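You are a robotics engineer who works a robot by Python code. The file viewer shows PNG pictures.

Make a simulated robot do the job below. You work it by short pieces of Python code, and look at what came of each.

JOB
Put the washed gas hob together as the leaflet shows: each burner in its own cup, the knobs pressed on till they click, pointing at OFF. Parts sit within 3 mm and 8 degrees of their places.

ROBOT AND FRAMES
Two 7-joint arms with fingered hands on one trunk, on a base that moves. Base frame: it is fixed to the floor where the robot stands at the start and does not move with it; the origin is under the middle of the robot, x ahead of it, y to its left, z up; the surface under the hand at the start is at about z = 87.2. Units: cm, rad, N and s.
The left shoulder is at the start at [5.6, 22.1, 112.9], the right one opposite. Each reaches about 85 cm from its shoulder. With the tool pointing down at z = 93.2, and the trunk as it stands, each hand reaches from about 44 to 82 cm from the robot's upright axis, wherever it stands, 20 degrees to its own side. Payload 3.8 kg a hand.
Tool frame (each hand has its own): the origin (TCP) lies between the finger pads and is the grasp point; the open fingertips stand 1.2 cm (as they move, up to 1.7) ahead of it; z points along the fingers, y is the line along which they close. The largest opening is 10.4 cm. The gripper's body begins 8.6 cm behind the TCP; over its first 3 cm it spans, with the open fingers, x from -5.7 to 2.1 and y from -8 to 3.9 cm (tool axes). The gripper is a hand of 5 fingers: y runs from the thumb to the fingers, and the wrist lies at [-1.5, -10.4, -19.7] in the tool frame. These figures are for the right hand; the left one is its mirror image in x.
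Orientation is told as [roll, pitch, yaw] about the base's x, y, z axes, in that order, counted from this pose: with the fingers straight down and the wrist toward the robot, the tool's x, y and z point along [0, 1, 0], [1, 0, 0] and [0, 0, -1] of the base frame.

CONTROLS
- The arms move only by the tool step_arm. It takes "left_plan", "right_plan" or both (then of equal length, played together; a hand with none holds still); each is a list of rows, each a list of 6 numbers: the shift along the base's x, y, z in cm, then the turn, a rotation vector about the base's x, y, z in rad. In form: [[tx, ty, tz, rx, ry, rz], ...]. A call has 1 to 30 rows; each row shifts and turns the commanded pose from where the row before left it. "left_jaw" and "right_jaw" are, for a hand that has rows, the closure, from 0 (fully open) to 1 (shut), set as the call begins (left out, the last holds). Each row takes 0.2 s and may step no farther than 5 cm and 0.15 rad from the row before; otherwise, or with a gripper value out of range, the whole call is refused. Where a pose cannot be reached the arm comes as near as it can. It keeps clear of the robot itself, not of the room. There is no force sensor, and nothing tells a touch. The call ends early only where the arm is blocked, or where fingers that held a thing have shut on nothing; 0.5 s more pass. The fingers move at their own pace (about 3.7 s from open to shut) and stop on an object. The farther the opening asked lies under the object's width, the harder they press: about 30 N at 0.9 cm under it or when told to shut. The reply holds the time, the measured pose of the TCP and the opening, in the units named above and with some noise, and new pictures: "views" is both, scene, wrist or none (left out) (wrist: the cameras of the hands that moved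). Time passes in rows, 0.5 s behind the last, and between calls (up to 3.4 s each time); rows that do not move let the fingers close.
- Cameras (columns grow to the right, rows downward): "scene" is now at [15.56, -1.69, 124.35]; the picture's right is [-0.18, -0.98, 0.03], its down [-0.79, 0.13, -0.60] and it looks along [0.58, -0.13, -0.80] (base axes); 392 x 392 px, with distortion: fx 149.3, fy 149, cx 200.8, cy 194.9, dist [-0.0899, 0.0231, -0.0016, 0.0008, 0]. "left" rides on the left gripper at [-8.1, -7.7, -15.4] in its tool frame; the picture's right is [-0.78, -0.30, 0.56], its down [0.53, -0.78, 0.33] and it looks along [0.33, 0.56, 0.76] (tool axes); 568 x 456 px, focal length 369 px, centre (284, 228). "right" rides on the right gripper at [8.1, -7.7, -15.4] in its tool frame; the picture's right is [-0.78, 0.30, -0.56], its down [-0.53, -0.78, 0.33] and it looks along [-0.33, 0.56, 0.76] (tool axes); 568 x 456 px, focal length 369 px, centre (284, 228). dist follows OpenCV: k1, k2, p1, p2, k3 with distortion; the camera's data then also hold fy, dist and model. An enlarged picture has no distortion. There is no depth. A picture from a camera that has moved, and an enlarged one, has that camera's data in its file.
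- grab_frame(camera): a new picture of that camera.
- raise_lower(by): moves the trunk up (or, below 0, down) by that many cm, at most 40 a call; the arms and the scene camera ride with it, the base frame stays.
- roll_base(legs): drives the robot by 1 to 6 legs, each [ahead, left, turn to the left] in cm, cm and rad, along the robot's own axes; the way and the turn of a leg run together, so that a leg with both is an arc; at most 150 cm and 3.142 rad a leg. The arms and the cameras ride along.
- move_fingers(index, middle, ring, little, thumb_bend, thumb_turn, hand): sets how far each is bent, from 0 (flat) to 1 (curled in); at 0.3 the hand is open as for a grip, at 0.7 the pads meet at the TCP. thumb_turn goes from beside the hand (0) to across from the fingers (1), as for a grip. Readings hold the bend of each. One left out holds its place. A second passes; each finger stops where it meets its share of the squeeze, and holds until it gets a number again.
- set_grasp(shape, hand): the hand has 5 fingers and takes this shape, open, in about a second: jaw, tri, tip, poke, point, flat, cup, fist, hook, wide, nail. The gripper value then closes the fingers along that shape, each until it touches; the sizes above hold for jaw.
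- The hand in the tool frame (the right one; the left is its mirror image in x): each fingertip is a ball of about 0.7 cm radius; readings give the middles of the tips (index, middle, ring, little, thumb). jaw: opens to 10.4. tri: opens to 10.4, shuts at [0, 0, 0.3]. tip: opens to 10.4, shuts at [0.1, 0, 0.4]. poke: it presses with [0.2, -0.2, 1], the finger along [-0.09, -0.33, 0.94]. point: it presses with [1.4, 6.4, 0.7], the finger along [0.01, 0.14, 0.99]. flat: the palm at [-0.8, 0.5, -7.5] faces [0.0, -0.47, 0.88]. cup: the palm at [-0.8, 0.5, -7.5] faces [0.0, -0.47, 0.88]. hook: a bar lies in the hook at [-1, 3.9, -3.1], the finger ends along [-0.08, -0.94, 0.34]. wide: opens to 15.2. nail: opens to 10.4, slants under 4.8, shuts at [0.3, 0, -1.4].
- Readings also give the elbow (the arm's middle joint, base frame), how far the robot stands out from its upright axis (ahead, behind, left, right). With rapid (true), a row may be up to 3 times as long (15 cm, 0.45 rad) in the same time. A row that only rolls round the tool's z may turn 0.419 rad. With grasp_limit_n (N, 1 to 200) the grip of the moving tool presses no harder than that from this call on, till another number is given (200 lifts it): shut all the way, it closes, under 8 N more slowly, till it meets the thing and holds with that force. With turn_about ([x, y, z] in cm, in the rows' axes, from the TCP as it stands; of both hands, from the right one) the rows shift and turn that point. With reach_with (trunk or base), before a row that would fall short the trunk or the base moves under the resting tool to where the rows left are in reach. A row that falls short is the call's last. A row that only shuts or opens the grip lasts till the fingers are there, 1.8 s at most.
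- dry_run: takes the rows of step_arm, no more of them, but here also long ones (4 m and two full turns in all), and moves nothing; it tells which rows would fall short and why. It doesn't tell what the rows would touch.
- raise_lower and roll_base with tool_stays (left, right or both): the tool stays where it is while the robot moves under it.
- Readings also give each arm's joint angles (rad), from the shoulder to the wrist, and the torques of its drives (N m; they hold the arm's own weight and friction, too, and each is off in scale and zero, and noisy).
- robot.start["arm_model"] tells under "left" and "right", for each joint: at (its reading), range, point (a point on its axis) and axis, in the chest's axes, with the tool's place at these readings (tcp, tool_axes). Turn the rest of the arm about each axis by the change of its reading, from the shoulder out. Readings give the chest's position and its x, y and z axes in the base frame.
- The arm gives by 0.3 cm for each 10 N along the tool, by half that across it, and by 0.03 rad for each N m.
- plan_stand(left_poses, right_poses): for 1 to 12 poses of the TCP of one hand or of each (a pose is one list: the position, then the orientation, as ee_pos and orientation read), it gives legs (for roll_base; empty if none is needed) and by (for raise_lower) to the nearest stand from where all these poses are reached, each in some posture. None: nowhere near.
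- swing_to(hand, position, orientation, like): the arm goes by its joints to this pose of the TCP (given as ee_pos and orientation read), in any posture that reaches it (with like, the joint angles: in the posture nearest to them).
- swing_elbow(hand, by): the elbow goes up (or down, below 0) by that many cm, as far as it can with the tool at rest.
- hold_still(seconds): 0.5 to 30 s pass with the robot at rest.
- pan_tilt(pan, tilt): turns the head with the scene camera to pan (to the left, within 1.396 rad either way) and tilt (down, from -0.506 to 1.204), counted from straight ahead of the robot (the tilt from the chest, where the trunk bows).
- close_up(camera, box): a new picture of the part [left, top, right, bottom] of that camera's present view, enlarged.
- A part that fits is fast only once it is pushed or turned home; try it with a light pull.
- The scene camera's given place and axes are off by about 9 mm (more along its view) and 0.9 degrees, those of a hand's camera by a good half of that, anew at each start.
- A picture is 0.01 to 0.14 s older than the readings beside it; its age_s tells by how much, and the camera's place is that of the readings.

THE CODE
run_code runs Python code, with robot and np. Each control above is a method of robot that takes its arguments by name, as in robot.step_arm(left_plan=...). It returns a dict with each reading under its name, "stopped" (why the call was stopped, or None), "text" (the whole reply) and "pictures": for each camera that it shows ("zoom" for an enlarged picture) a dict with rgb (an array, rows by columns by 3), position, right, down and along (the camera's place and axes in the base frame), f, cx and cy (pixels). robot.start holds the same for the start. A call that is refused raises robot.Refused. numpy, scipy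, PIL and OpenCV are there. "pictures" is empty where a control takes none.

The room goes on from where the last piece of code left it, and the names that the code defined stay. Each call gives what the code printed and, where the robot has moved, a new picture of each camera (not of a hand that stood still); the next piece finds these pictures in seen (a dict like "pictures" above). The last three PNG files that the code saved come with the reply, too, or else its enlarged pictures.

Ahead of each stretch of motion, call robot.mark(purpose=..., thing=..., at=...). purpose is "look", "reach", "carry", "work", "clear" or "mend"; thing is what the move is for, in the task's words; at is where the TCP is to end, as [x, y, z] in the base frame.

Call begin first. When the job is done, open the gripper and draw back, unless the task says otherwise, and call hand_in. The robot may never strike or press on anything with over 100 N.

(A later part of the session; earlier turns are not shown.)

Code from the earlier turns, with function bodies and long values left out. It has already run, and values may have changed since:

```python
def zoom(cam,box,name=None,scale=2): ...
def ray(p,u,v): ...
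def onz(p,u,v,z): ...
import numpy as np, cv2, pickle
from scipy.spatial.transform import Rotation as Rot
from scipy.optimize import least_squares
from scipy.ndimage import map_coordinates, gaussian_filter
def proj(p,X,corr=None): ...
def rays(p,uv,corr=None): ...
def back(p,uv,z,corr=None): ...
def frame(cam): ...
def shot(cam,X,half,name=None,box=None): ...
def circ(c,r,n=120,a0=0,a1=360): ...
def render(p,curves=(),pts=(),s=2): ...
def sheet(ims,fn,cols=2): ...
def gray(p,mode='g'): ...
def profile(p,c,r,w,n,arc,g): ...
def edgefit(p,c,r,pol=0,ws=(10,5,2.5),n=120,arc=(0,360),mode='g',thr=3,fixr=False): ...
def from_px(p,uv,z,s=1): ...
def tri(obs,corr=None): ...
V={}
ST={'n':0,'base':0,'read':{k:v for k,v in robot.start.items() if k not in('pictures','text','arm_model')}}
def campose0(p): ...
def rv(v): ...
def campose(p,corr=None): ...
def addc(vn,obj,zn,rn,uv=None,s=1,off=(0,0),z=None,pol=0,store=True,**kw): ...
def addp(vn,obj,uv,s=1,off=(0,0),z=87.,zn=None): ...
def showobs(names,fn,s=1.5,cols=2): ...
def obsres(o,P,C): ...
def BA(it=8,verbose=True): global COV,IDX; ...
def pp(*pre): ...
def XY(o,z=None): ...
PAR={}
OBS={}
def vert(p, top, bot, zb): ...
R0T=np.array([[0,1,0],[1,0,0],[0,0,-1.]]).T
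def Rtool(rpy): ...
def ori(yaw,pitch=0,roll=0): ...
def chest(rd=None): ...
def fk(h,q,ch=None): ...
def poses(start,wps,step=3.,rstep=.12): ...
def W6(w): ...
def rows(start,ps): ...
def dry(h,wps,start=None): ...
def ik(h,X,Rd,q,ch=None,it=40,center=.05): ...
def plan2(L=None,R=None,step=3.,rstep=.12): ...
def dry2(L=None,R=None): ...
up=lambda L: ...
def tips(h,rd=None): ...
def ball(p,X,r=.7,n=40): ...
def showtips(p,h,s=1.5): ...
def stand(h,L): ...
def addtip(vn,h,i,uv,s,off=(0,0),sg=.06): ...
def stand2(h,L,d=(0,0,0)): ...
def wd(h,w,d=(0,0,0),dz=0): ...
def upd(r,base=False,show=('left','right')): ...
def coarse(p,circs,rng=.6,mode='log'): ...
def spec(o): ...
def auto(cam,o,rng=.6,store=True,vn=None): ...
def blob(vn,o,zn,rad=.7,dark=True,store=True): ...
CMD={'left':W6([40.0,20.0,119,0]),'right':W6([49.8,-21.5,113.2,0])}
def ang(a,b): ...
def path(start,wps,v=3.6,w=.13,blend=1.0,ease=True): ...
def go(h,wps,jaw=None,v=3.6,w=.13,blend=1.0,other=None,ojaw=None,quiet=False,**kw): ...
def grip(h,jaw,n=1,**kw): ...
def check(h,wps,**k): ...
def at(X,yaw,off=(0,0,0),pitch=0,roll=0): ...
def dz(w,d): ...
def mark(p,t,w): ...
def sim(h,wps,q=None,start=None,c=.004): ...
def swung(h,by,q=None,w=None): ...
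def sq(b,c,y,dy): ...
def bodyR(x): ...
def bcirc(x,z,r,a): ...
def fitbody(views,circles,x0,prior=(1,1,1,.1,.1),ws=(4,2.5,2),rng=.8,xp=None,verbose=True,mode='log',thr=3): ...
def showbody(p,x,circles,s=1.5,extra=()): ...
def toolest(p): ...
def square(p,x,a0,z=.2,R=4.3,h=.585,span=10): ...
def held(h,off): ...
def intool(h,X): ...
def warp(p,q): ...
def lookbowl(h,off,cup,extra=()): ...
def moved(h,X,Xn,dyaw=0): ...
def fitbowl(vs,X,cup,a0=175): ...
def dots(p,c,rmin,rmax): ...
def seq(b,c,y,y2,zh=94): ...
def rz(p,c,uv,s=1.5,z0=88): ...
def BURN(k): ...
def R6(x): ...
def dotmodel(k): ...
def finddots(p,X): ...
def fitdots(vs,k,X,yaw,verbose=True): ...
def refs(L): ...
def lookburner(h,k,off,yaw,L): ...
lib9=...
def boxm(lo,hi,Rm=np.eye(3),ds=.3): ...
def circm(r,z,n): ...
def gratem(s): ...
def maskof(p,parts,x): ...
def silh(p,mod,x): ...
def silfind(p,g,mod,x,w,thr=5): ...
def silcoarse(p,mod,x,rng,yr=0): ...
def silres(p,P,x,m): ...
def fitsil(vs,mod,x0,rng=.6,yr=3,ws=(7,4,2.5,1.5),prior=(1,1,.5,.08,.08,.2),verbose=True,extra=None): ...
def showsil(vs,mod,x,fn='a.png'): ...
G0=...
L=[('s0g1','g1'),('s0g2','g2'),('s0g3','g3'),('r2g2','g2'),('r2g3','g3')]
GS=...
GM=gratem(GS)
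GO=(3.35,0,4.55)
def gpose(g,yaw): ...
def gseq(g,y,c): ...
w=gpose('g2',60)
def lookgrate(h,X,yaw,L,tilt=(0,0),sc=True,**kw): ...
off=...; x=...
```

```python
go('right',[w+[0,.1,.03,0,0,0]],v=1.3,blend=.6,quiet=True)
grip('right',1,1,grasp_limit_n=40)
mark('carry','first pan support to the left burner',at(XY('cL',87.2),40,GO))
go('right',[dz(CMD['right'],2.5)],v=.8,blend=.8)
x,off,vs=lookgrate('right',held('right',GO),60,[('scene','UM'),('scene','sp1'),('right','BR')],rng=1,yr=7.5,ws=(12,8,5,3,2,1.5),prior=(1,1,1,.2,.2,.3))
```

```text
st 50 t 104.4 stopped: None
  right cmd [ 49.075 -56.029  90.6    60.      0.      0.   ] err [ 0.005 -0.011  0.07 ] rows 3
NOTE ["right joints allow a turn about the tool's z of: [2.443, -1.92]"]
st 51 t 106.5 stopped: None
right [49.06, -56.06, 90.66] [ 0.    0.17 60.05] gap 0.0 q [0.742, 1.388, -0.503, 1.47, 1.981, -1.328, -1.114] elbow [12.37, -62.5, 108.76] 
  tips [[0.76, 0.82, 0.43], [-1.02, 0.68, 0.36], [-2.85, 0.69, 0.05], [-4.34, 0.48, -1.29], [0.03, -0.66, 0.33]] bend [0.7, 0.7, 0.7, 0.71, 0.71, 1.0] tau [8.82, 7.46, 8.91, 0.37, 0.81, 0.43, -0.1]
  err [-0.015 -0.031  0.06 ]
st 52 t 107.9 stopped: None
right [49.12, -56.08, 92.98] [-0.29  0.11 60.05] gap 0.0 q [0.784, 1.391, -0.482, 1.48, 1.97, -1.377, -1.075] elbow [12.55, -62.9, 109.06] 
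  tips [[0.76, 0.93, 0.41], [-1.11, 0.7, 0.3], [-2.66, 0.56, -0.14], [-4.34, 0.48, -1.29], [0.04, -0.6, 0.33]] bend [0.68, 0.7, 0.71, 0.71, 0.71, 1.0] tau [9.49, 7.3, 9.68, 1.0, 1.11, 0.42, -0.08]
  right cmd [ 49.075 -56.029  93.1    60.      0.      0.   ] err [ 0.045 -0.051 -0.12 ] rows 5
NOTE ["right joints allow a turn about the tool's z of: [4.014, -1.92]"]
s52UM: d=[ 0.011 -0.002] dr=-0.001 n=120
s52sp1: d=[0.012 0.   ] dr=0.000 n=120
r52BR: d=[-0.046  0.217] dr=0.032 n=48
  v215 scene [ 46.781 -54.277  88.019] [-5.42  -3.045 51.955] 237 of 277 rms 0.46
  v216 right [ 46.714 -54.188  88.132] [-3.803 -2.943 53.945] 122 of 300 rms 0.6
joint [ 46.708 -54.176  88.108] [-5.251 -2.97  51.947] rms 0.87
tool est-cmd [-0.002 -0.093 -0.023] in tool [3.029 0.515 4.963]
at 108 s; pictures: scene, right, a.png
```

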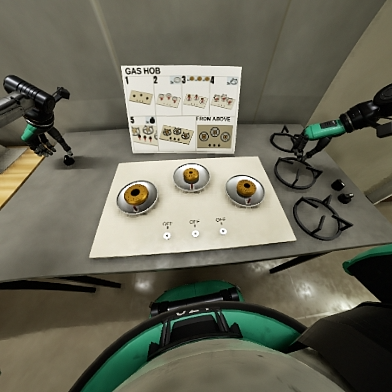

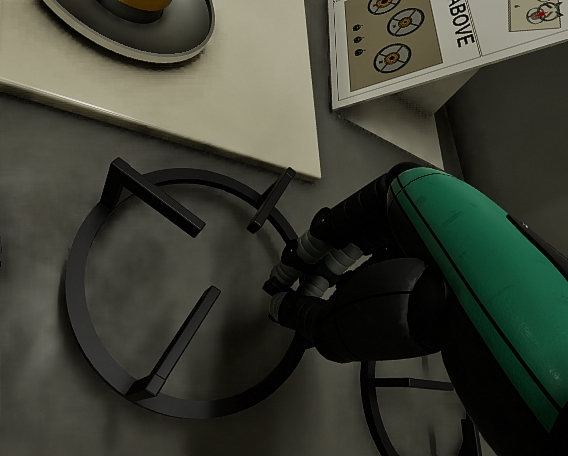

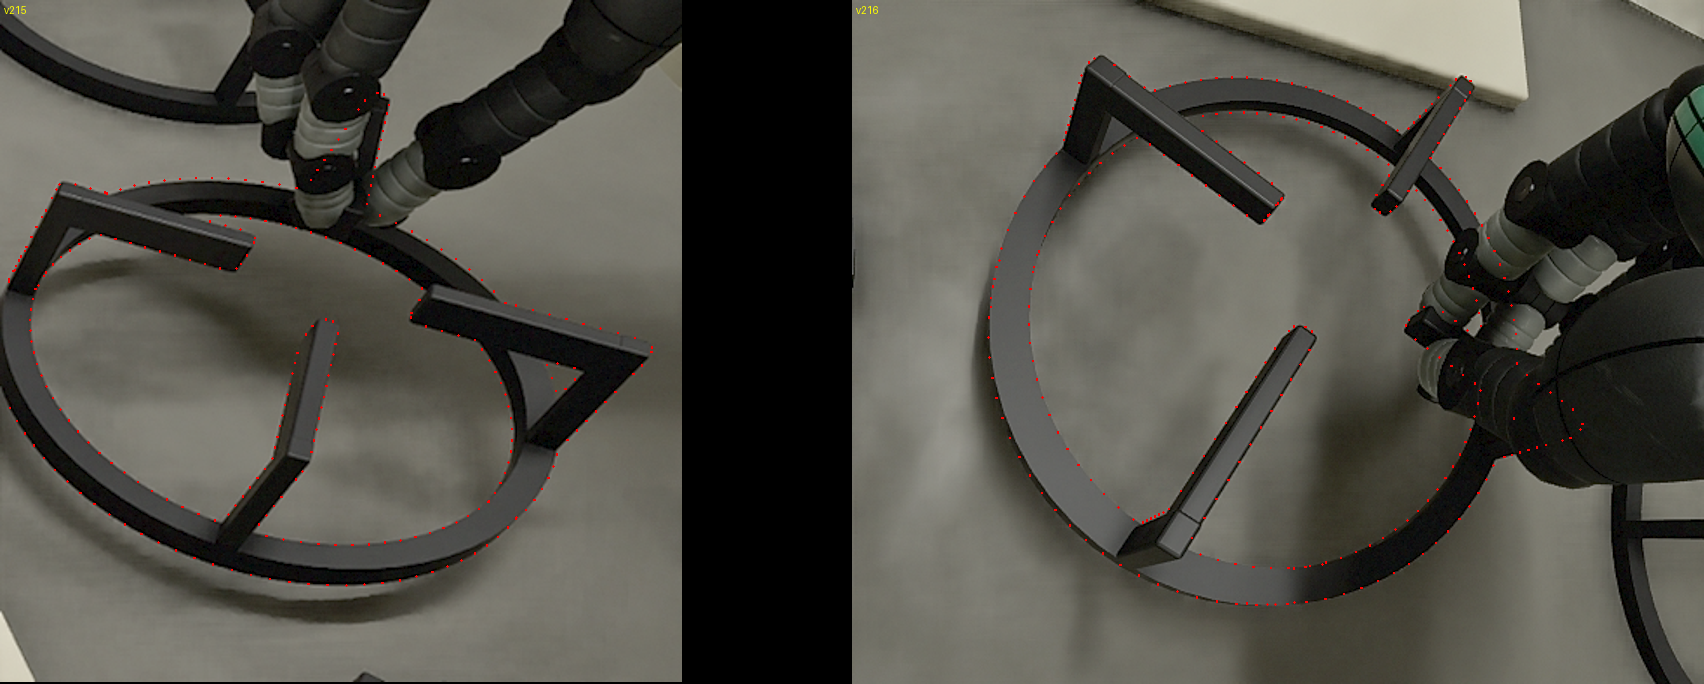

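```python
x1,_=fitsil(vs,GM,x,rng=0,prior=(1,1,1,.2,.2,.3))
v2=[shot('scene',x[:3]+[0,0,2.2],8.8),shot('right',x[:3]+[0,0,2.2],8.8)]
print(v2[1]['position'],vs[1]['position'])
x2,_=fitsil(v2,GM,x,rng=0,prior=(1,1,1,.2,.2,.3))
p=shot('right',held('right',(0,0,.3)),2.5); p['gamma']=.5; q=shot('scene',held('right',(0,0,.3)),2.5); q['gamma']=.5
sheet([render(q,s=1.7),render(p,s=1.5)],'a.png')
```

```text
v215 scene [ 46.781 -54.281  88.016] [-5.428 -3.017 51.946] 237 of 277 rms 0.46
  v216 right [ 46.699 -54.185  88.097] [-5.097 -2.705 51.879] 220 of 299 rms 0.48
joint [ 46.709 -54.186  88.094] [-5.251 -2.793 51.898] rms 0.5
[ 38.16 -58.67 108.53] [ 38.16 -58.67 108.53]
  v220 scene [ 46.7   -54.196  88.079] [-5.356 -3.004 51.986] 250 of 284 rms 0.46
  v221 right [ 46.702 -54.186  88.092] [-5.089 -2.724 51.866] 220 of 298 rms 0.49
joint [ 46.702 -54.191  88.082] [-5.231 -2.818 51.917] rms 0.53
at 108 s; pictures: a.png
```

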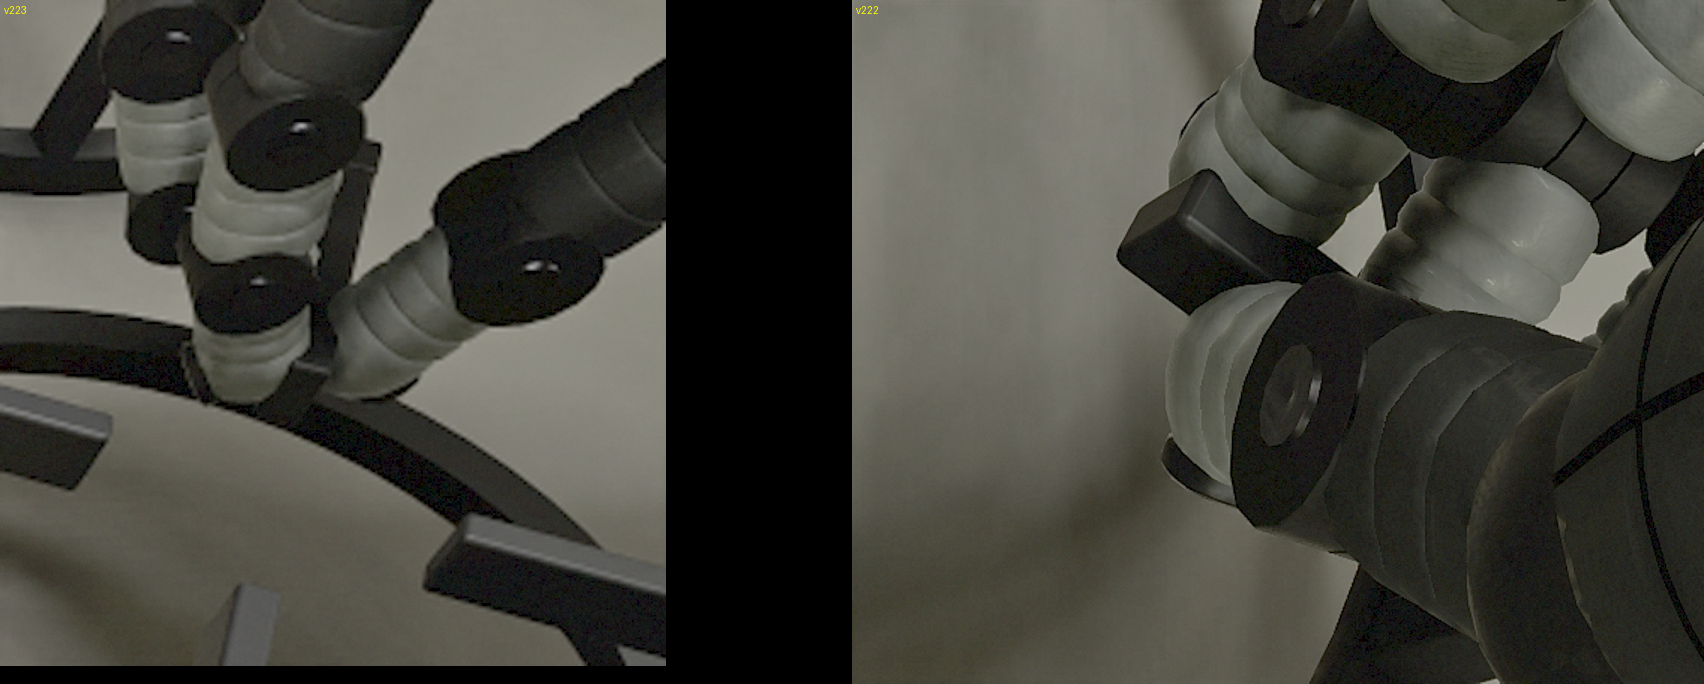

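```python
def topose(h,x,X,yaw,gain=1):
    c=CMD[h]; Rc=Rtool(ori(*c[3:])); D=rv([0,0,np.radians(yaw)])@R6(x).T; Rn=D@Rc
    e=np.degrees(Rot.from_matrix(Rn@R0T.T).as_euler('xyz'))[::-1]; e[0]=c[3]+(e[0]-c[3]+180)%360-180
    return np.r_[np.array(X,float)-D@(x[:3]-c[:3]),e]
def pred(h,x,c0):
    c=CMD[h]; D=Rtool(ori(*c[3:]))@Rtool(ori(*c0[3:])).T; return c[:3]+D@(x[:3]-c0[:3])
X=np.array([46.3,-52.5,92.3]); w=topose('right',x2,X,50); print(w)
go('right',[w],v=1.3,w=.04)
x,off,vs=lookgrate('right',X,50,[('scene','UM'),('scene','sp1'),('right','BR'),('right','UM')],rng=.8,yr=4.5,ws=(10,7,5,3,2,1.5),prior=(1,1,1,.2,.2,.3))
```

```text
[ 48.835 -54.869  97.007  57.945  -3.117   5.061]
st 53 t 109.6 stopped: None
right [49.01, -54.98, 96.84] [ 5.21 -2.98 58.27] gap 0.0 q [0.878, 1.342, -0.452, 1.431, 1.993, -1.508, -0.967] elbow [13.7, -62.43, 108.52] 
  tips [[0.62, 0.91, 0.36], [-1.02, 0.65, 0.35], [-2.66, 0.56, -0.14], [-4.34, 0.48, -1.29], [0.04, -0.6, 0.33]] bend [0.68, 0.7, 0.71, 0.71, 0.71, 1.0] tau [9.29, 7.28, 9.31, 1.62, 1.42, 0.54, -0.1]
  right cmd [ 48.835 -54.869  97.007  57.945  -3.117   5.061] err [ 0.175 -0.111 -0.167] rows 6
NOTE ["right joints allow a turn about the tool's z of: [4.189, -0.698]"]
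s53UM: d=[ 0.003 -0.001] dr=-0.000 n=120
s53sp1: d=[ 0.006 -0.002] dr=0.001 n=120
r53BR: d=[-0.1    0.131] dr=0.001 n=120
r53UM: d=[-0.106  0.126] dr=-0.002 n=120
  v224 scene [ 46.497 -52.634  92.257] [-1.048 -1.386 48.893] 261 of 289 rms 0.49
  v225 right [ 46.482 -52.562  92.242] [-0.894 -1.043 48.89 ] 222 of 306 rms 0.5
joint [ 46.471 -52.581  92.289] [-0.924 -1.274 48.88 ] rms 0.61
tool est-cmd [ 0.036 -0.11  -0.016] in tool [2.861 0.525 5.016]
at 110 s; pictures: scene, right, a.png
```

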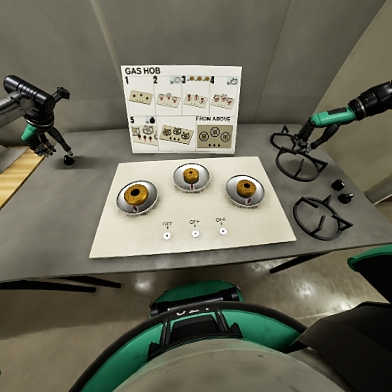

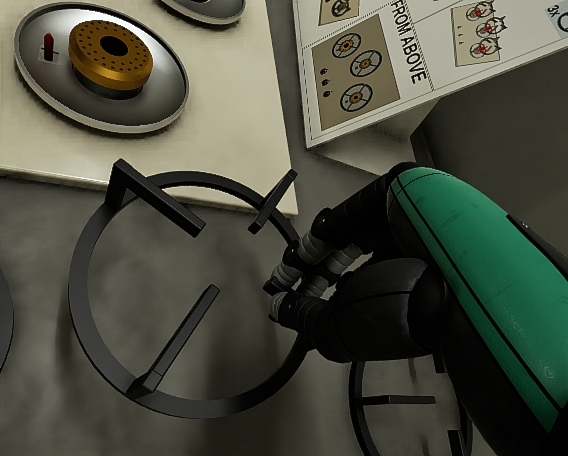

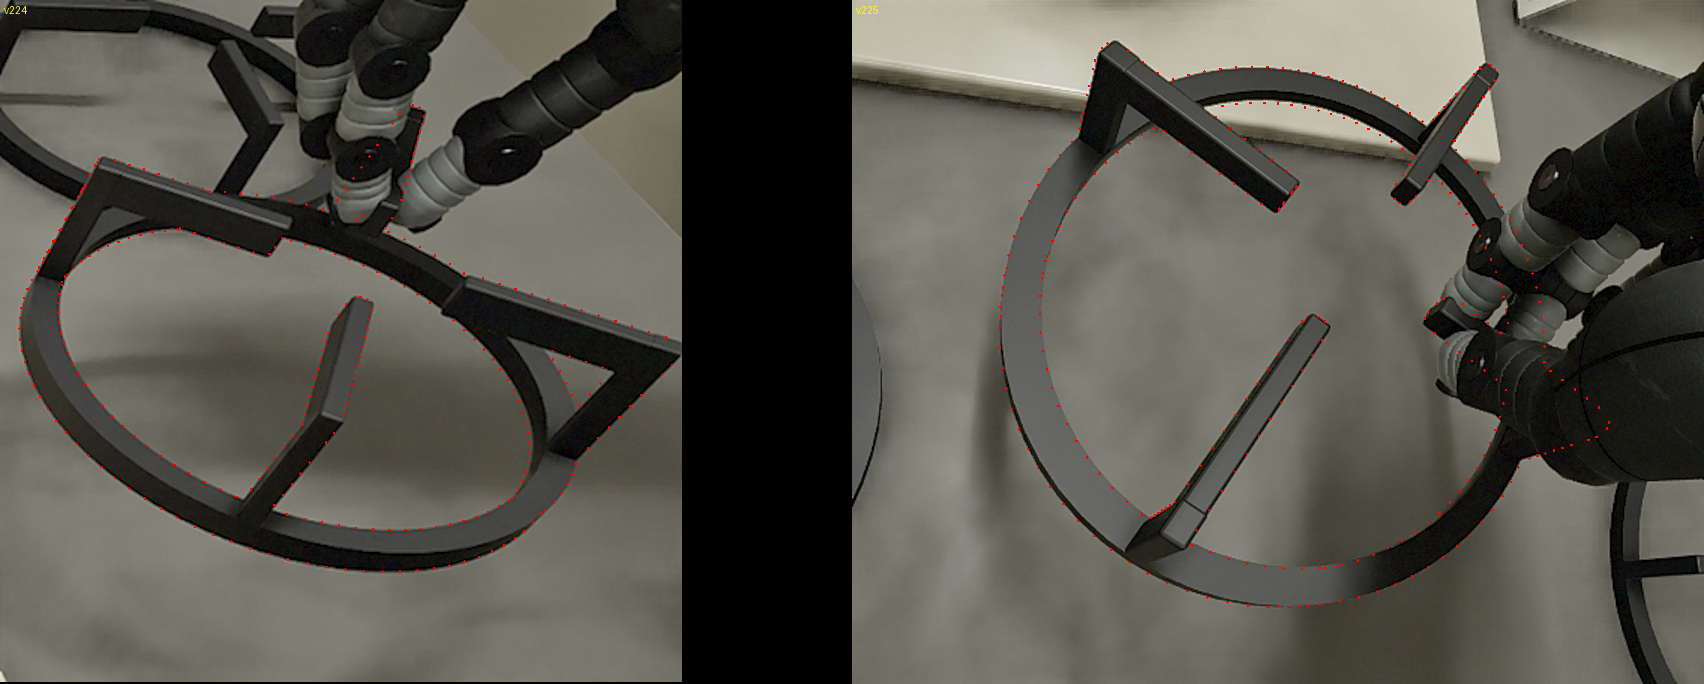

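```python
def gt(k): return (XY('c'+k)+XY('B'+k))/2
X=np.r_[gt('L'),89.6]; w=topose('right',x,X,40.5); print(w)
if check('right',[dz(w,2.7),w,dz(w,-2.4)]): go('right',[dz(w,2.7),w],v=[3.3,1.2],blend=1.3)
x,off,vs=lookgrate('right',X,40,[('scene','UM'),('scene','sp1'),('right','BL'),('right','UL')],rng=1,yr=4.5,ws=(10,7,5,3,2,1.5),prior=(1,1,1,.2,.2,.3)); print(x[:2]-XY('cL'),x[:2]-XY('BL'))
```

```text
[47.227 -1.72  94.227 49.478 -3.223  6.634]
every row is in reach
st 54 t 114.8 stopped: None
right [47.22, -1.68, 94.2] [ 6.65 -3.15 49.73] gap 0.0 q [1.239, 0.349, -1.058, 1.866, 0.986, -1.309, 0.463] elbow [31.94, -41.64, 100.56] 
  tips [[0.64, 0.86, 0.39], [-1.18, 0.68, 0.27], [-2.7, 0.57, 0.03], [-4.34, 0.48, -1.29], [0.05, -0.64, 0.31]] bend [0.69, 0.7, 0.71, 0.71, 0.71, 1.0] tau [13.21, -2.19, 8.85, 3.95, -0.4, 1.05, 0.0]
  right cmd [47.227 -1.72  94.227 49.478 -3.223  6.634] err [-0.007  0.04  -0.027] rows 21
NOTE ["right joints allow a turn about the tool's z of: [2.793, -2.443]"]
s54UM: d=[ 0.008 -0.007] dr=0.001 n=120
s54sp1: d=[ 0.002 -0.004] dr=0.001 n=120
r54BL: d=[0.039 0.06 ] dr=-0.018 n=95
r54UL: d=[0.028 0.046] dr=-0.007 n=109
  v230 scene [45.103  0.865 89.561] [-0.155 -1.007 42.684] 232 of 301 rms 0.4
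  v231 right [45.104  0.865 89.556] [ 0.002 -0.991 42.641] 190 of 302 rms 0.46
joint [45.105  0.865 89.56 ] [-0.097 -1.002 42.664] rms 0.44
tool est-cmd [-0.048 -0.054  0.014] in tool [2.703 0.398 5.071]
[ 0.006 -0.114] [-0.056 -0.118]
at 115 s; pictures: scene, right, a.png
```

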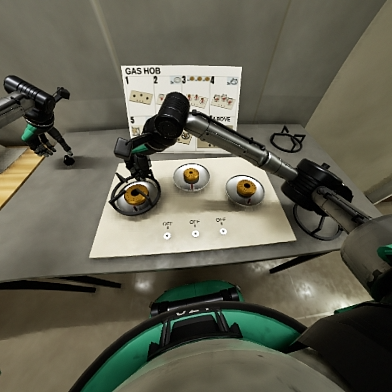

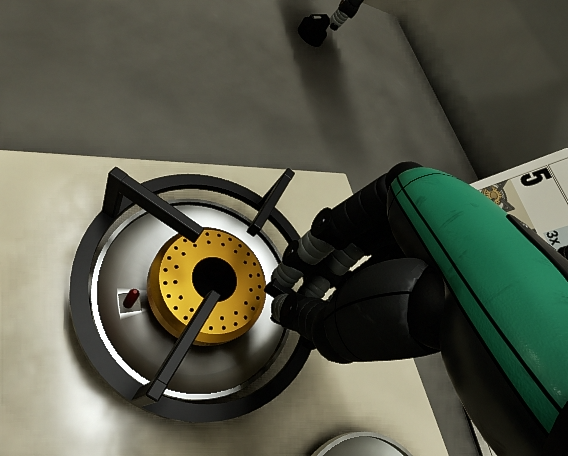

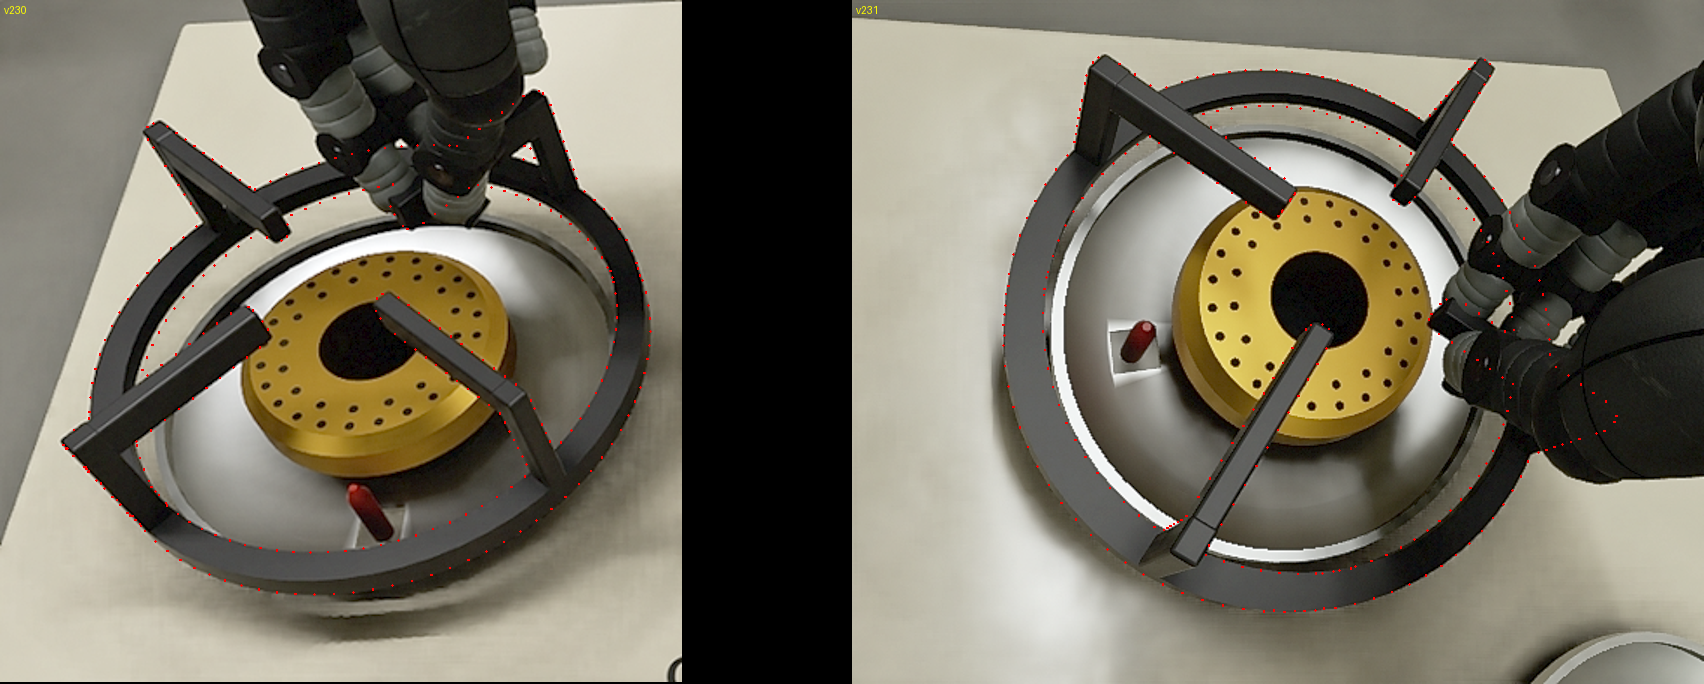

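```python
X=np.r_[gt('L'),87.2]; w=topose('right',x,X,39.95); print(w)
go('right',[dz(w,2.0),w],v=[.5,.8],w=.04,blend=.5)
x,off,vs=lookgrate('right',X,40,[('scene','UM'),('scene','sp1'),('right','UL')],rng=.5,yr=3,prior=(1,1,1,.2,.2,.3)); print(x[:2]-XY('cL'),x[:2]-XY('BL'))
```

```text
[47.208 -1.713 91.825 46.722 -2.645  7.46 ]
st 55 t 116.3 stopped: None
right [47.16, -1.84, 92.01] [ 7.56 -2.35 46.98] gap 0.0 q [1.199, 0.356, -1.08, 1.869, 0.932, -1.29, 0.513] elbow [31.72, -42.09, 99.25] 
  tips [[0.64, 0.86, 0.39], [-1.04, 0.74, 0.28], [-2.67, 0.62, 0.02], [-4.34, 0.48, -1.29], [0.05, -0.64, 0.31]] bend [0.7, 0.7, 0.71, 0.71, 0.7, 1.0] tau [13.07, -2.61, 9.22, 4.06, -0.38, 1.14, -0.09]
  right cmd [47.208 -1.713 91.825 46.722 -2.645  7.46 ] err [-0.048 -0.127  0.185] rows 5
NOTE ["right joints allow a turn about the tool's z of: [2.793, -2.793]"]
s55UM: d=[ 0.01  -0.008] dr=0.001 n=120
s55sp1: d=[ 0.005 -0.006] dr=0.001 n=120
r55UL: d=[-0.175 -0.103] dr=-0.009 n=120
  v236 scene [45.091  0.911 87.306] [ 0.672 -0.683 41.08 ] 212 of 309 rms 0.43
  v237 right [45.063  0.897 87.319] [ 0.736 -0.645 41.021] 219 of 305 rms 0.49
joint [45.065  0.897 87.331] [ 0.668 -0.648 41.054] rms 0.48
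tool est-cmd [-0.098 -0.127  0.137] in tool [2.714 0.395 5.059]
[-0.033 -0.08 ] [-0.095 -0.084]
at 116 s; pictures: scene, right, a.png
```

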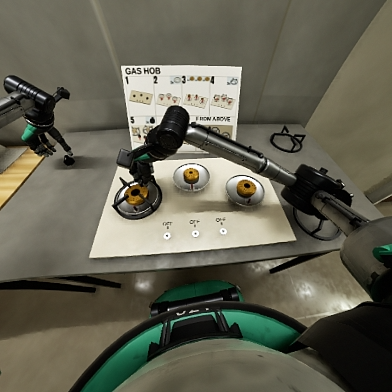

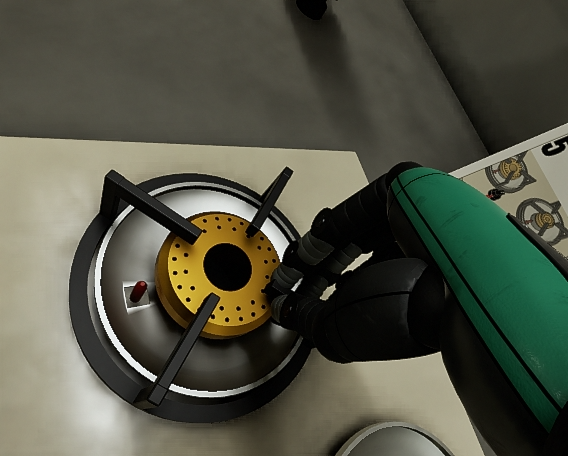

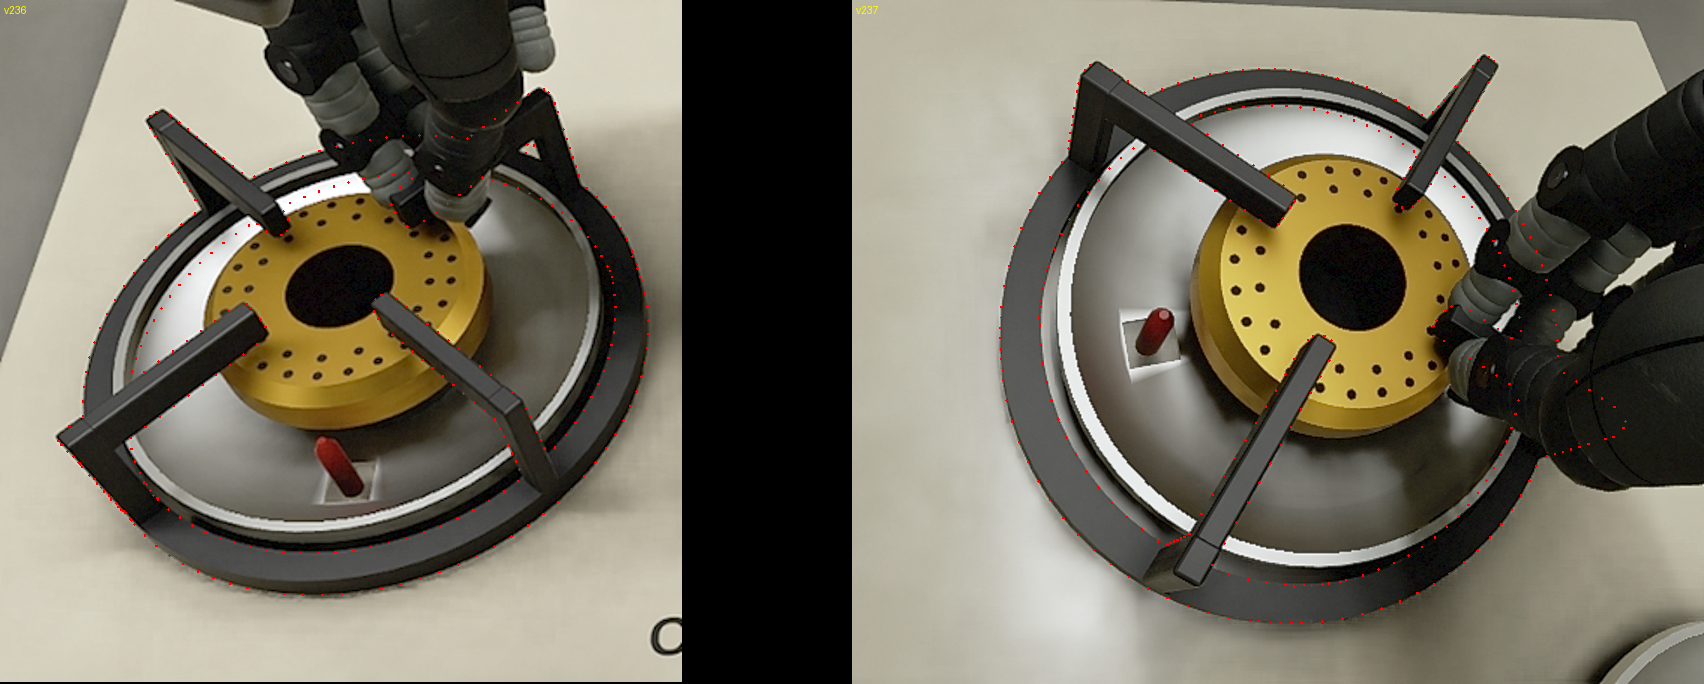

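```python
mark('clear','first pan support',dz(CMD['right'],4))
grip('right',1-2.8/10.4,1)
x,off,vs=lookgrate('right',X,40,[('scene','UM'),('scene','sp1'),('right','UL')],rng=.5,yr=6,prior=(1,1,1,.2,.2,.3)); print(x[:2]-XY('cL'),x[:2]-XY('BL'))
auto('right','BL',store=False)
```

```text
st 56 t 117.8 stopped: None
right [47.27, -1.76, 92.13] [ 7.73 -2.58 46.98] gap 2.95 q [1.199, 0.358, -1.079, 1.869, 0.934, -1.29, 0.513] elbow [31.72, -42.09, 99.25] 
  tips [[0.72, 2.11, 0.44], [-1.12, 2.09, 0.28], [-2.7, 2.25, -0.03], [-4.18, 2.38, -1.31], [-0.05, -2.28, 0.35]] bend [0.59, 0.6, 0.59, 0.6, 0.59, 1.0] tau [12.12, -1.85, 7.78, 3.49, -0.51, 0.83, -0.15]
  err [ 0.062 -0.047  0.305]
s56UM: d=[ 0.006 -0.007] dr=0.000 n=120
s56sp1: d=[ 0.001 -0.002] dr=0.001 n=120
r56UL: d=[0.038 0.059] dr=-0.002 n=120
  v241 scene [45.037  0.851 87.169] [-0.051  0.052 40.579] 207 of 306 rms 0.35
  v242 right [45.02   0.844 87.177] [ 0.069  0.056 40.584] 221 of 303 rms 0.44
joint [45.022  0.843 87.183] [-0.003  0.066 40.586] rms 0.41
tool est-cmd [-0.091 -0.122  0.218] in tool [2.666 0.303 5.289]
[-0.076 -0.134] [-0.138 -0.139]
r56BL: d=[-0.004 -0.005] dr=-0.005 n=89
at 118 s; pictures: scene, right, a.png
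```

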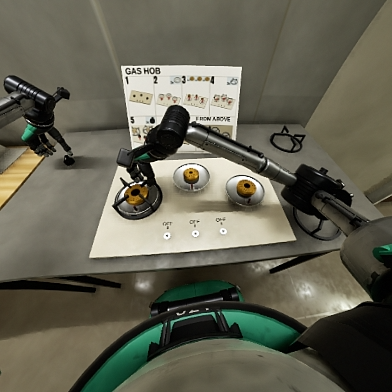

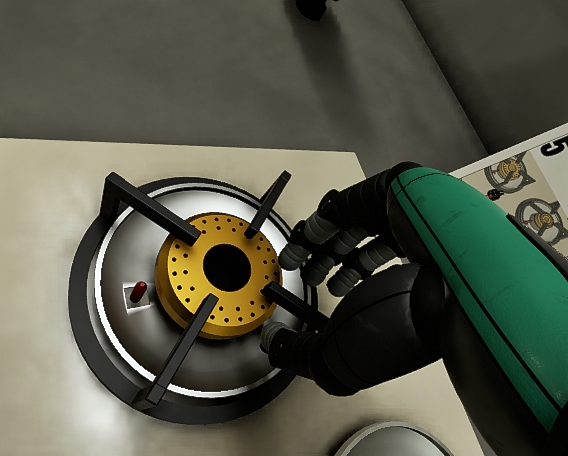

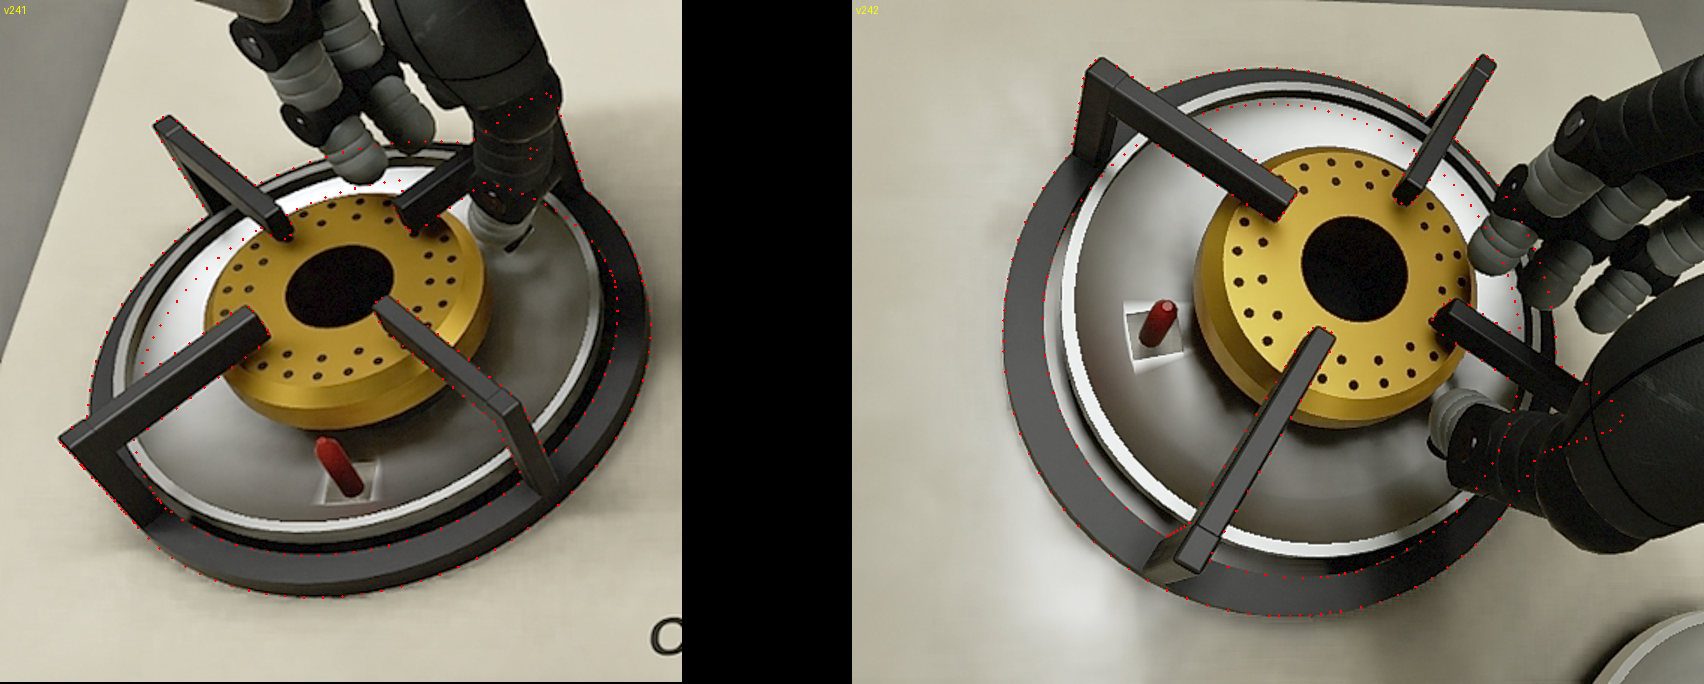

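```python
GO=(3.3,.42,4.56)
w=gpose('g1',47); b=at(XY('cM',87.2),47,GO)
wp=[dz(CMD['right'],2),dz(CMD['right'],4.5),dz(w,5),dz(w,2.0)]
mark('reach','second pan support (grate)',w)
if check('right',wp+[w,dz(w,7),dz(b,6),b]): go('right',wp,v=[1.4,2.5,3.8,1.6])
x,off,vs=lookgrate('right',G0['g1'][:3],40,[('scene','UM'),('scene','BM'),('scene','sp1'),('right','UM'),('right','BR')],prior=(1,1,.05,.003,.003,.2))
```

```text
every row is in reach
st 57 t 122.6 stopped: None
right [31.16, -55.61, 92.59] [ 0.17  0.   47.04] gap 2.9 q [1.204, 2.211, -1.285, 2.128, 2.374, -0.942, -1.168] elbow [-6.17, -58.94, 121.17] 
  tips [[0.72, 2.11, 0.44], [-1.12, 2.09, 0.28], [-2.7, 2.25, -0.03], [-4.18, 2.38, -1.31], [0.03, -2.22, 0.29]] bend [0.59, 0.6, 0.59, 0.6, 0.59, 1.0] tau [0.69, 3.54, 7.79, -2.06, 0.54, 0.41, -0.08]
  right cmd [ 31.39  -55.436  92.58   47.      0.      0.   ] err [-0.23  -0.174  0.01 ] rows 22
NOTE ["right joints allow a turn about the tool's z of: [0.698, -1.745]"]
s57UM: d=[ 0.009 -0.006] dr=0.001 n=120
s57BM: d=[-0.006 -0.008] dr=0.007 n=120
s57sp1: d=[0.004 0.   ] dr=0.000 n=120
r57UM: d=[-0.062 -0.115] dr=-0.000 n=120
r57BR: d=[-0.07  -0.117] dr=-0.013 n=72
  v247 scene [ 29.247 -52.859  85.993] [ 0.121  0.007 39.901] 235 of 281 rms 0.35
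  v248 right [ 29.206 -52.833  86.01 ] [ 0.02   0.148 39.846] 213 of 304 rms 0.47
joint [ 29.22  -52.832  86.012] [ 0.088  0.094 39.853] rms 0.48
tool est-cmd [-0.219 -0.135  0.127] in tool [3.254 0.678 6.714]
at 123 s; pictures: scene, right, a.png
```

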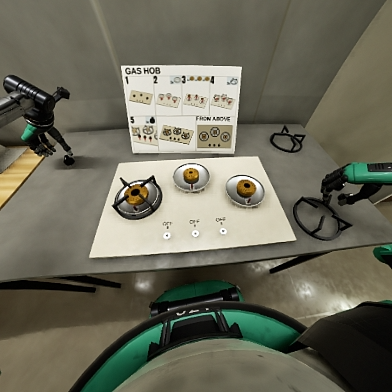

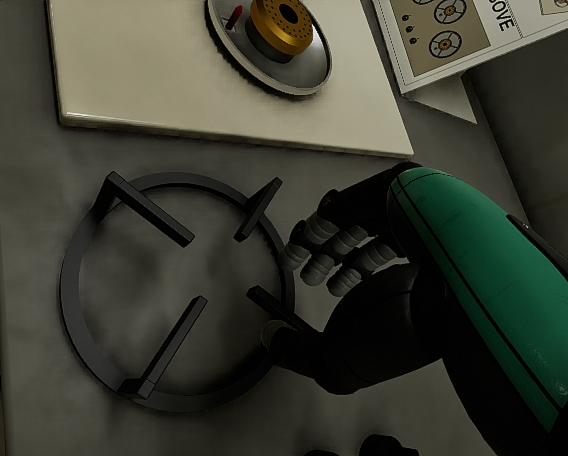

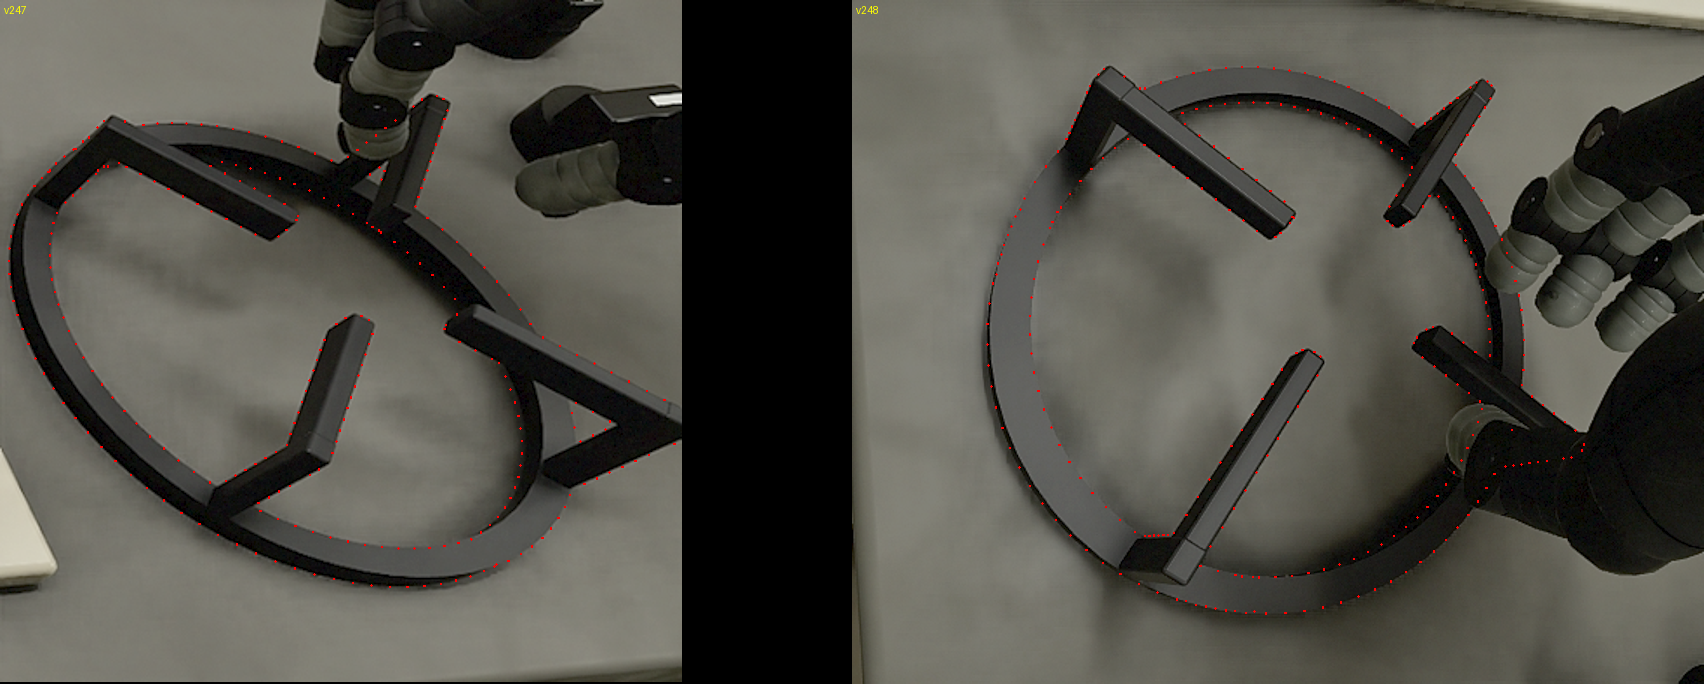

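```python
go('right',[w+[.14,.06,-.03,0,0,0]],v=1.3,blend=.6,quiet=True)
grip('right',1,1,grasp_limit_n=40)
mark('carry','second pan support to the middle burner',b)
go('right',[CMD['right']+[0,0,2.5,0,-1,2.5],CMD['right']+[.8,1,6.5,0,-2.5,6]],v=[.8,1.4],blend=.8)
GH=(2.85,.5,5.0)
x,off,vs=lookgrate('right',held('right',GH),39,[('scene','UM'),('scene','sp1'),('right','BR'),('right','UM')],rng=1,yr=7.5,ws=(12,8,5,5,3,2,1.5),prior=(1,1,1,.2,.2,.3))
```

```text
st 58 t 123.5 stopped: None
  right cmd [ 31.53  -55.376  90.55   47.      0.      0.   ] err [-0.11  -0.154  0.07 ] rows 3
NOTE ["right joints allow a turn about the tool's z of: [0.873, -1.92]"]
st 59 t 126.3 stopped: None
right [31.42, -55.56, 90.63] [ 0.11  0.06 47.1 ] gap 0.08 q [1.196, 2.182, -1.335, 2.121, 2.356, -0.895, -1.19] elbow [-5.63, -59.63, 120.51] 
  tips [[0.53, 0.68, 0.4], [-1.11, 0.49, 0.26], [-2.86, 0.26, -0.03], [-4.28, 0.35, -1.22], [0.06, -0.75, 0.22]] bend [0.7, 0.71, 0.71, 0.71, 0.69, 1.0] tau [0.96, 3.77, 7.34, -1.39, 0.71, 0.35, -0.1]
  err [-0.11  -0.184  0.08 ]
st 60 t 128.3 stopped: None
right [32.35, -54.26, 97.07] [ 5.96 -2.29 47.04] gap 0.02 q [1.223, 2.159, -1.173, 2.054, 2.456, -1.101, -1.07] elbow [-4.89, -59.76, 120.56] 
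  tips [[0.64, 0.85, 0.44], [-1.11, 0.49, 0.26], [-2.71, 0.02, -0.07], [-4.28, 0.35, -1.22], [0.06, -0.68, 0.21]] bend [0.68, 0.71, 0.72, 0.71, 0.69, 1.0] tau [1.69, 3.59, 8.48, -3.18, 1.28, 0.24, -0.01]
  right cmd [ 32.33  -54.376  97.05   47.     -2.5     6.   ] err [0.02  0.116 0.02 ] rows 8
NOTE ["right joints allow a turn about the tool's z of: [0.873, -1.396]"]
s60UM: d=[ 0.004 -0.004] dr=0.000 n=120
s60sp1: d=[ 0.006 -0.004] dr=0.000 n=120
r60BR: d=[0.136 0.101] dr=0.023 n=114
r60UM: d=[0.141 0.09 ] dr=0.004 n=120
  v254 scene [ 30.395 -51.503  92.297] [-2.38   1.808 30.895] 241 of 278 rms 0.48
  v255 right [ 30.393 -51.466  92.292] [-2.55   1.994 30.765] 272 of 343 rms 0.52
joint [ 30.386 -51.472  92.324] [-2.438  1.859 30.832] rms 0.57
tool est-cmd [-0.07  -0.06   0.014] in tool [2.874 0.696 5.1  ]
at 128 s; pictures: scene, right, a.png
```

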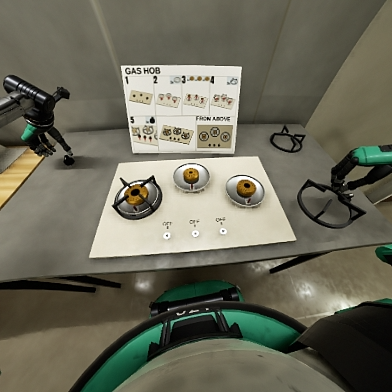

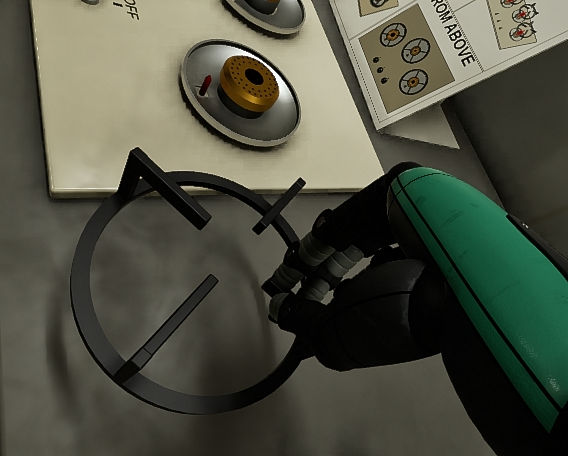

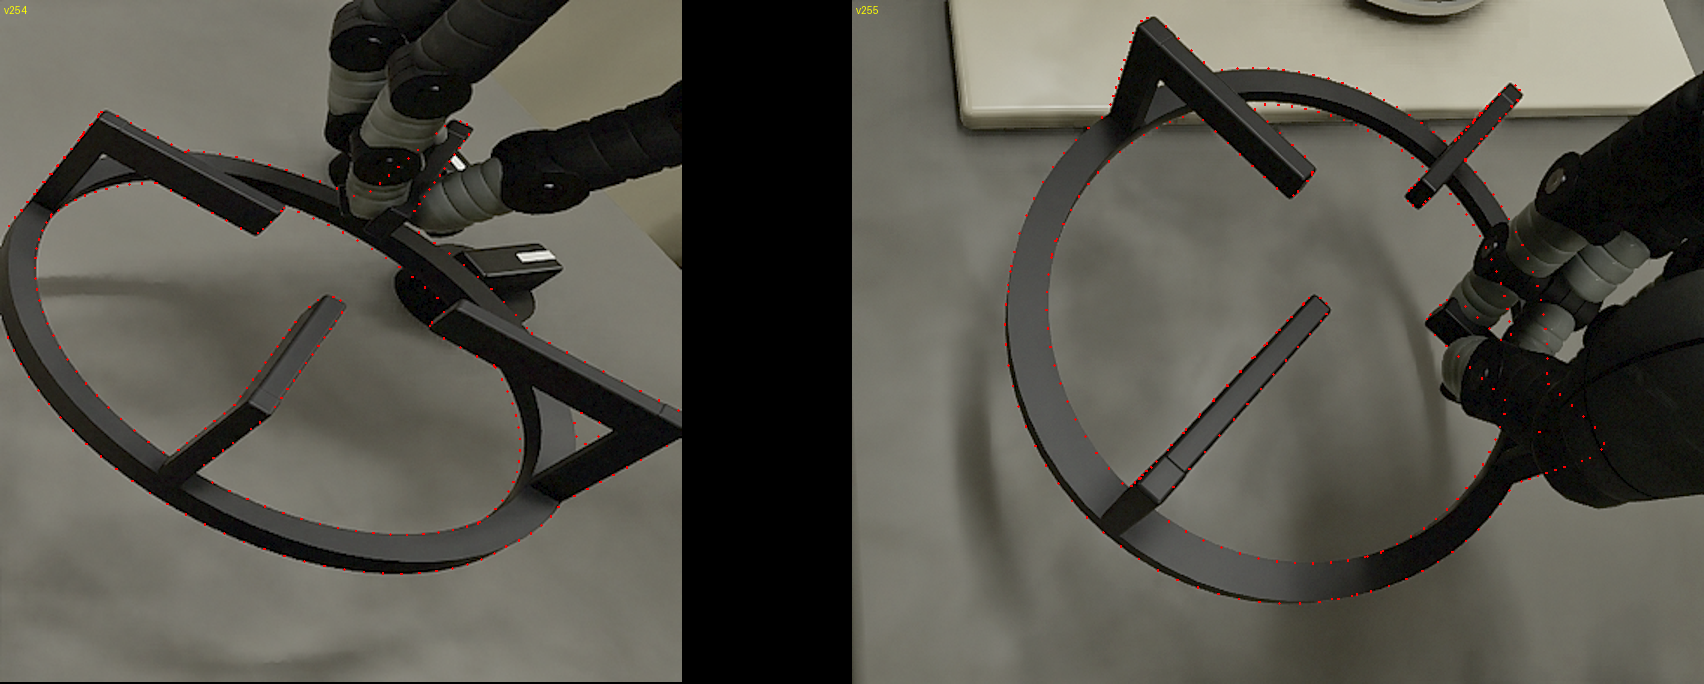

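```python
X=np.r_[gt('M'),89.6]; w=topose('right',x,X,39); print(w)
if check('right',[dz(w,2.7),w,dz(w,-2.4)]): go('right',[dz(w,2.7),w],v=[3.2,1.2],blend=1.3)
x,off,vs=lookgrate('right',X,40,[('scene','sp3'),('scene','sp1'),('scene','UL'),('right','BM'),('right','US')],rng=1,yr=6,ws=(10,7,5,3,2,1.5),prior=(1,1,1,.2,.2,.3)); print(x[:2]-XY('cM'),x[:2]-XY('BM'))
```

```text
[ 52.8   -19.451  94.258  55.146  -5.551   6.304]
every row is in reach
st 61 t 133.0 stopped: None
right [52.71, -19.62, 94.41] [ 6.36 -5.44 54.89] gap 0.01 q [1.211, 0.824, -0.937, 1.85, 1.452, -1.148, -0.068] elbow [26.44, -54.28, 103.45] 
  tips [[0.68, 0.8, 0.41], [-0.95, 0.46, 0.37], [-2.7, 0.24, -0.1], [-4.28, 0.35, -1.22], [0.06, -0.77, 0.21]] bend [0.69, 0.71, 0.72, 0.71, 0.69, 1.0] tau [13.21, 0.51, 9.45, 2.9, 0.41, 1.06, -0.04]
  right cmd [ 52.8   -19.451  94.258  55.146  -5.551   6.304] err [-0.09  -0.169  0.152] rows 18
NOTE ["right joints allow a turn about the tool's z of: [3.142, -2.793]"]
s61sp3: d=[ 0.008 -0.005] dr=0.000 n=120
s61sp1: d=[ 0.005 -0.004] dr=0.001 n=120
s61UL: d=[-0.009 -0.013] dr=0.006 n=112
r61BM: d=[0.103 0.057] dr=-0.009 n=95
r61US: d=[0.106 0.058] dr=-0.002 n=115
  v260 scene [ 50.388 -16.956  89.625] [-0.506 -0.163 43.176] 244 of 295 rms 0.54
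  v261 right [ 50.307 -16.936  89.617] [-0.243  0.41  43.228] 213 of 300 rms 0.52
joint [ 50.313 -16.944  89.659] [-0.307  0.181 43.228] rms 0.63
tool est-cmd [-0.098 -0.158  0.069] in tool [2.924 0.361 5.092]
[-0.233 -0.359] [-0.311 -0.268]
at 133 s; pictures: scene, right, a.png
```

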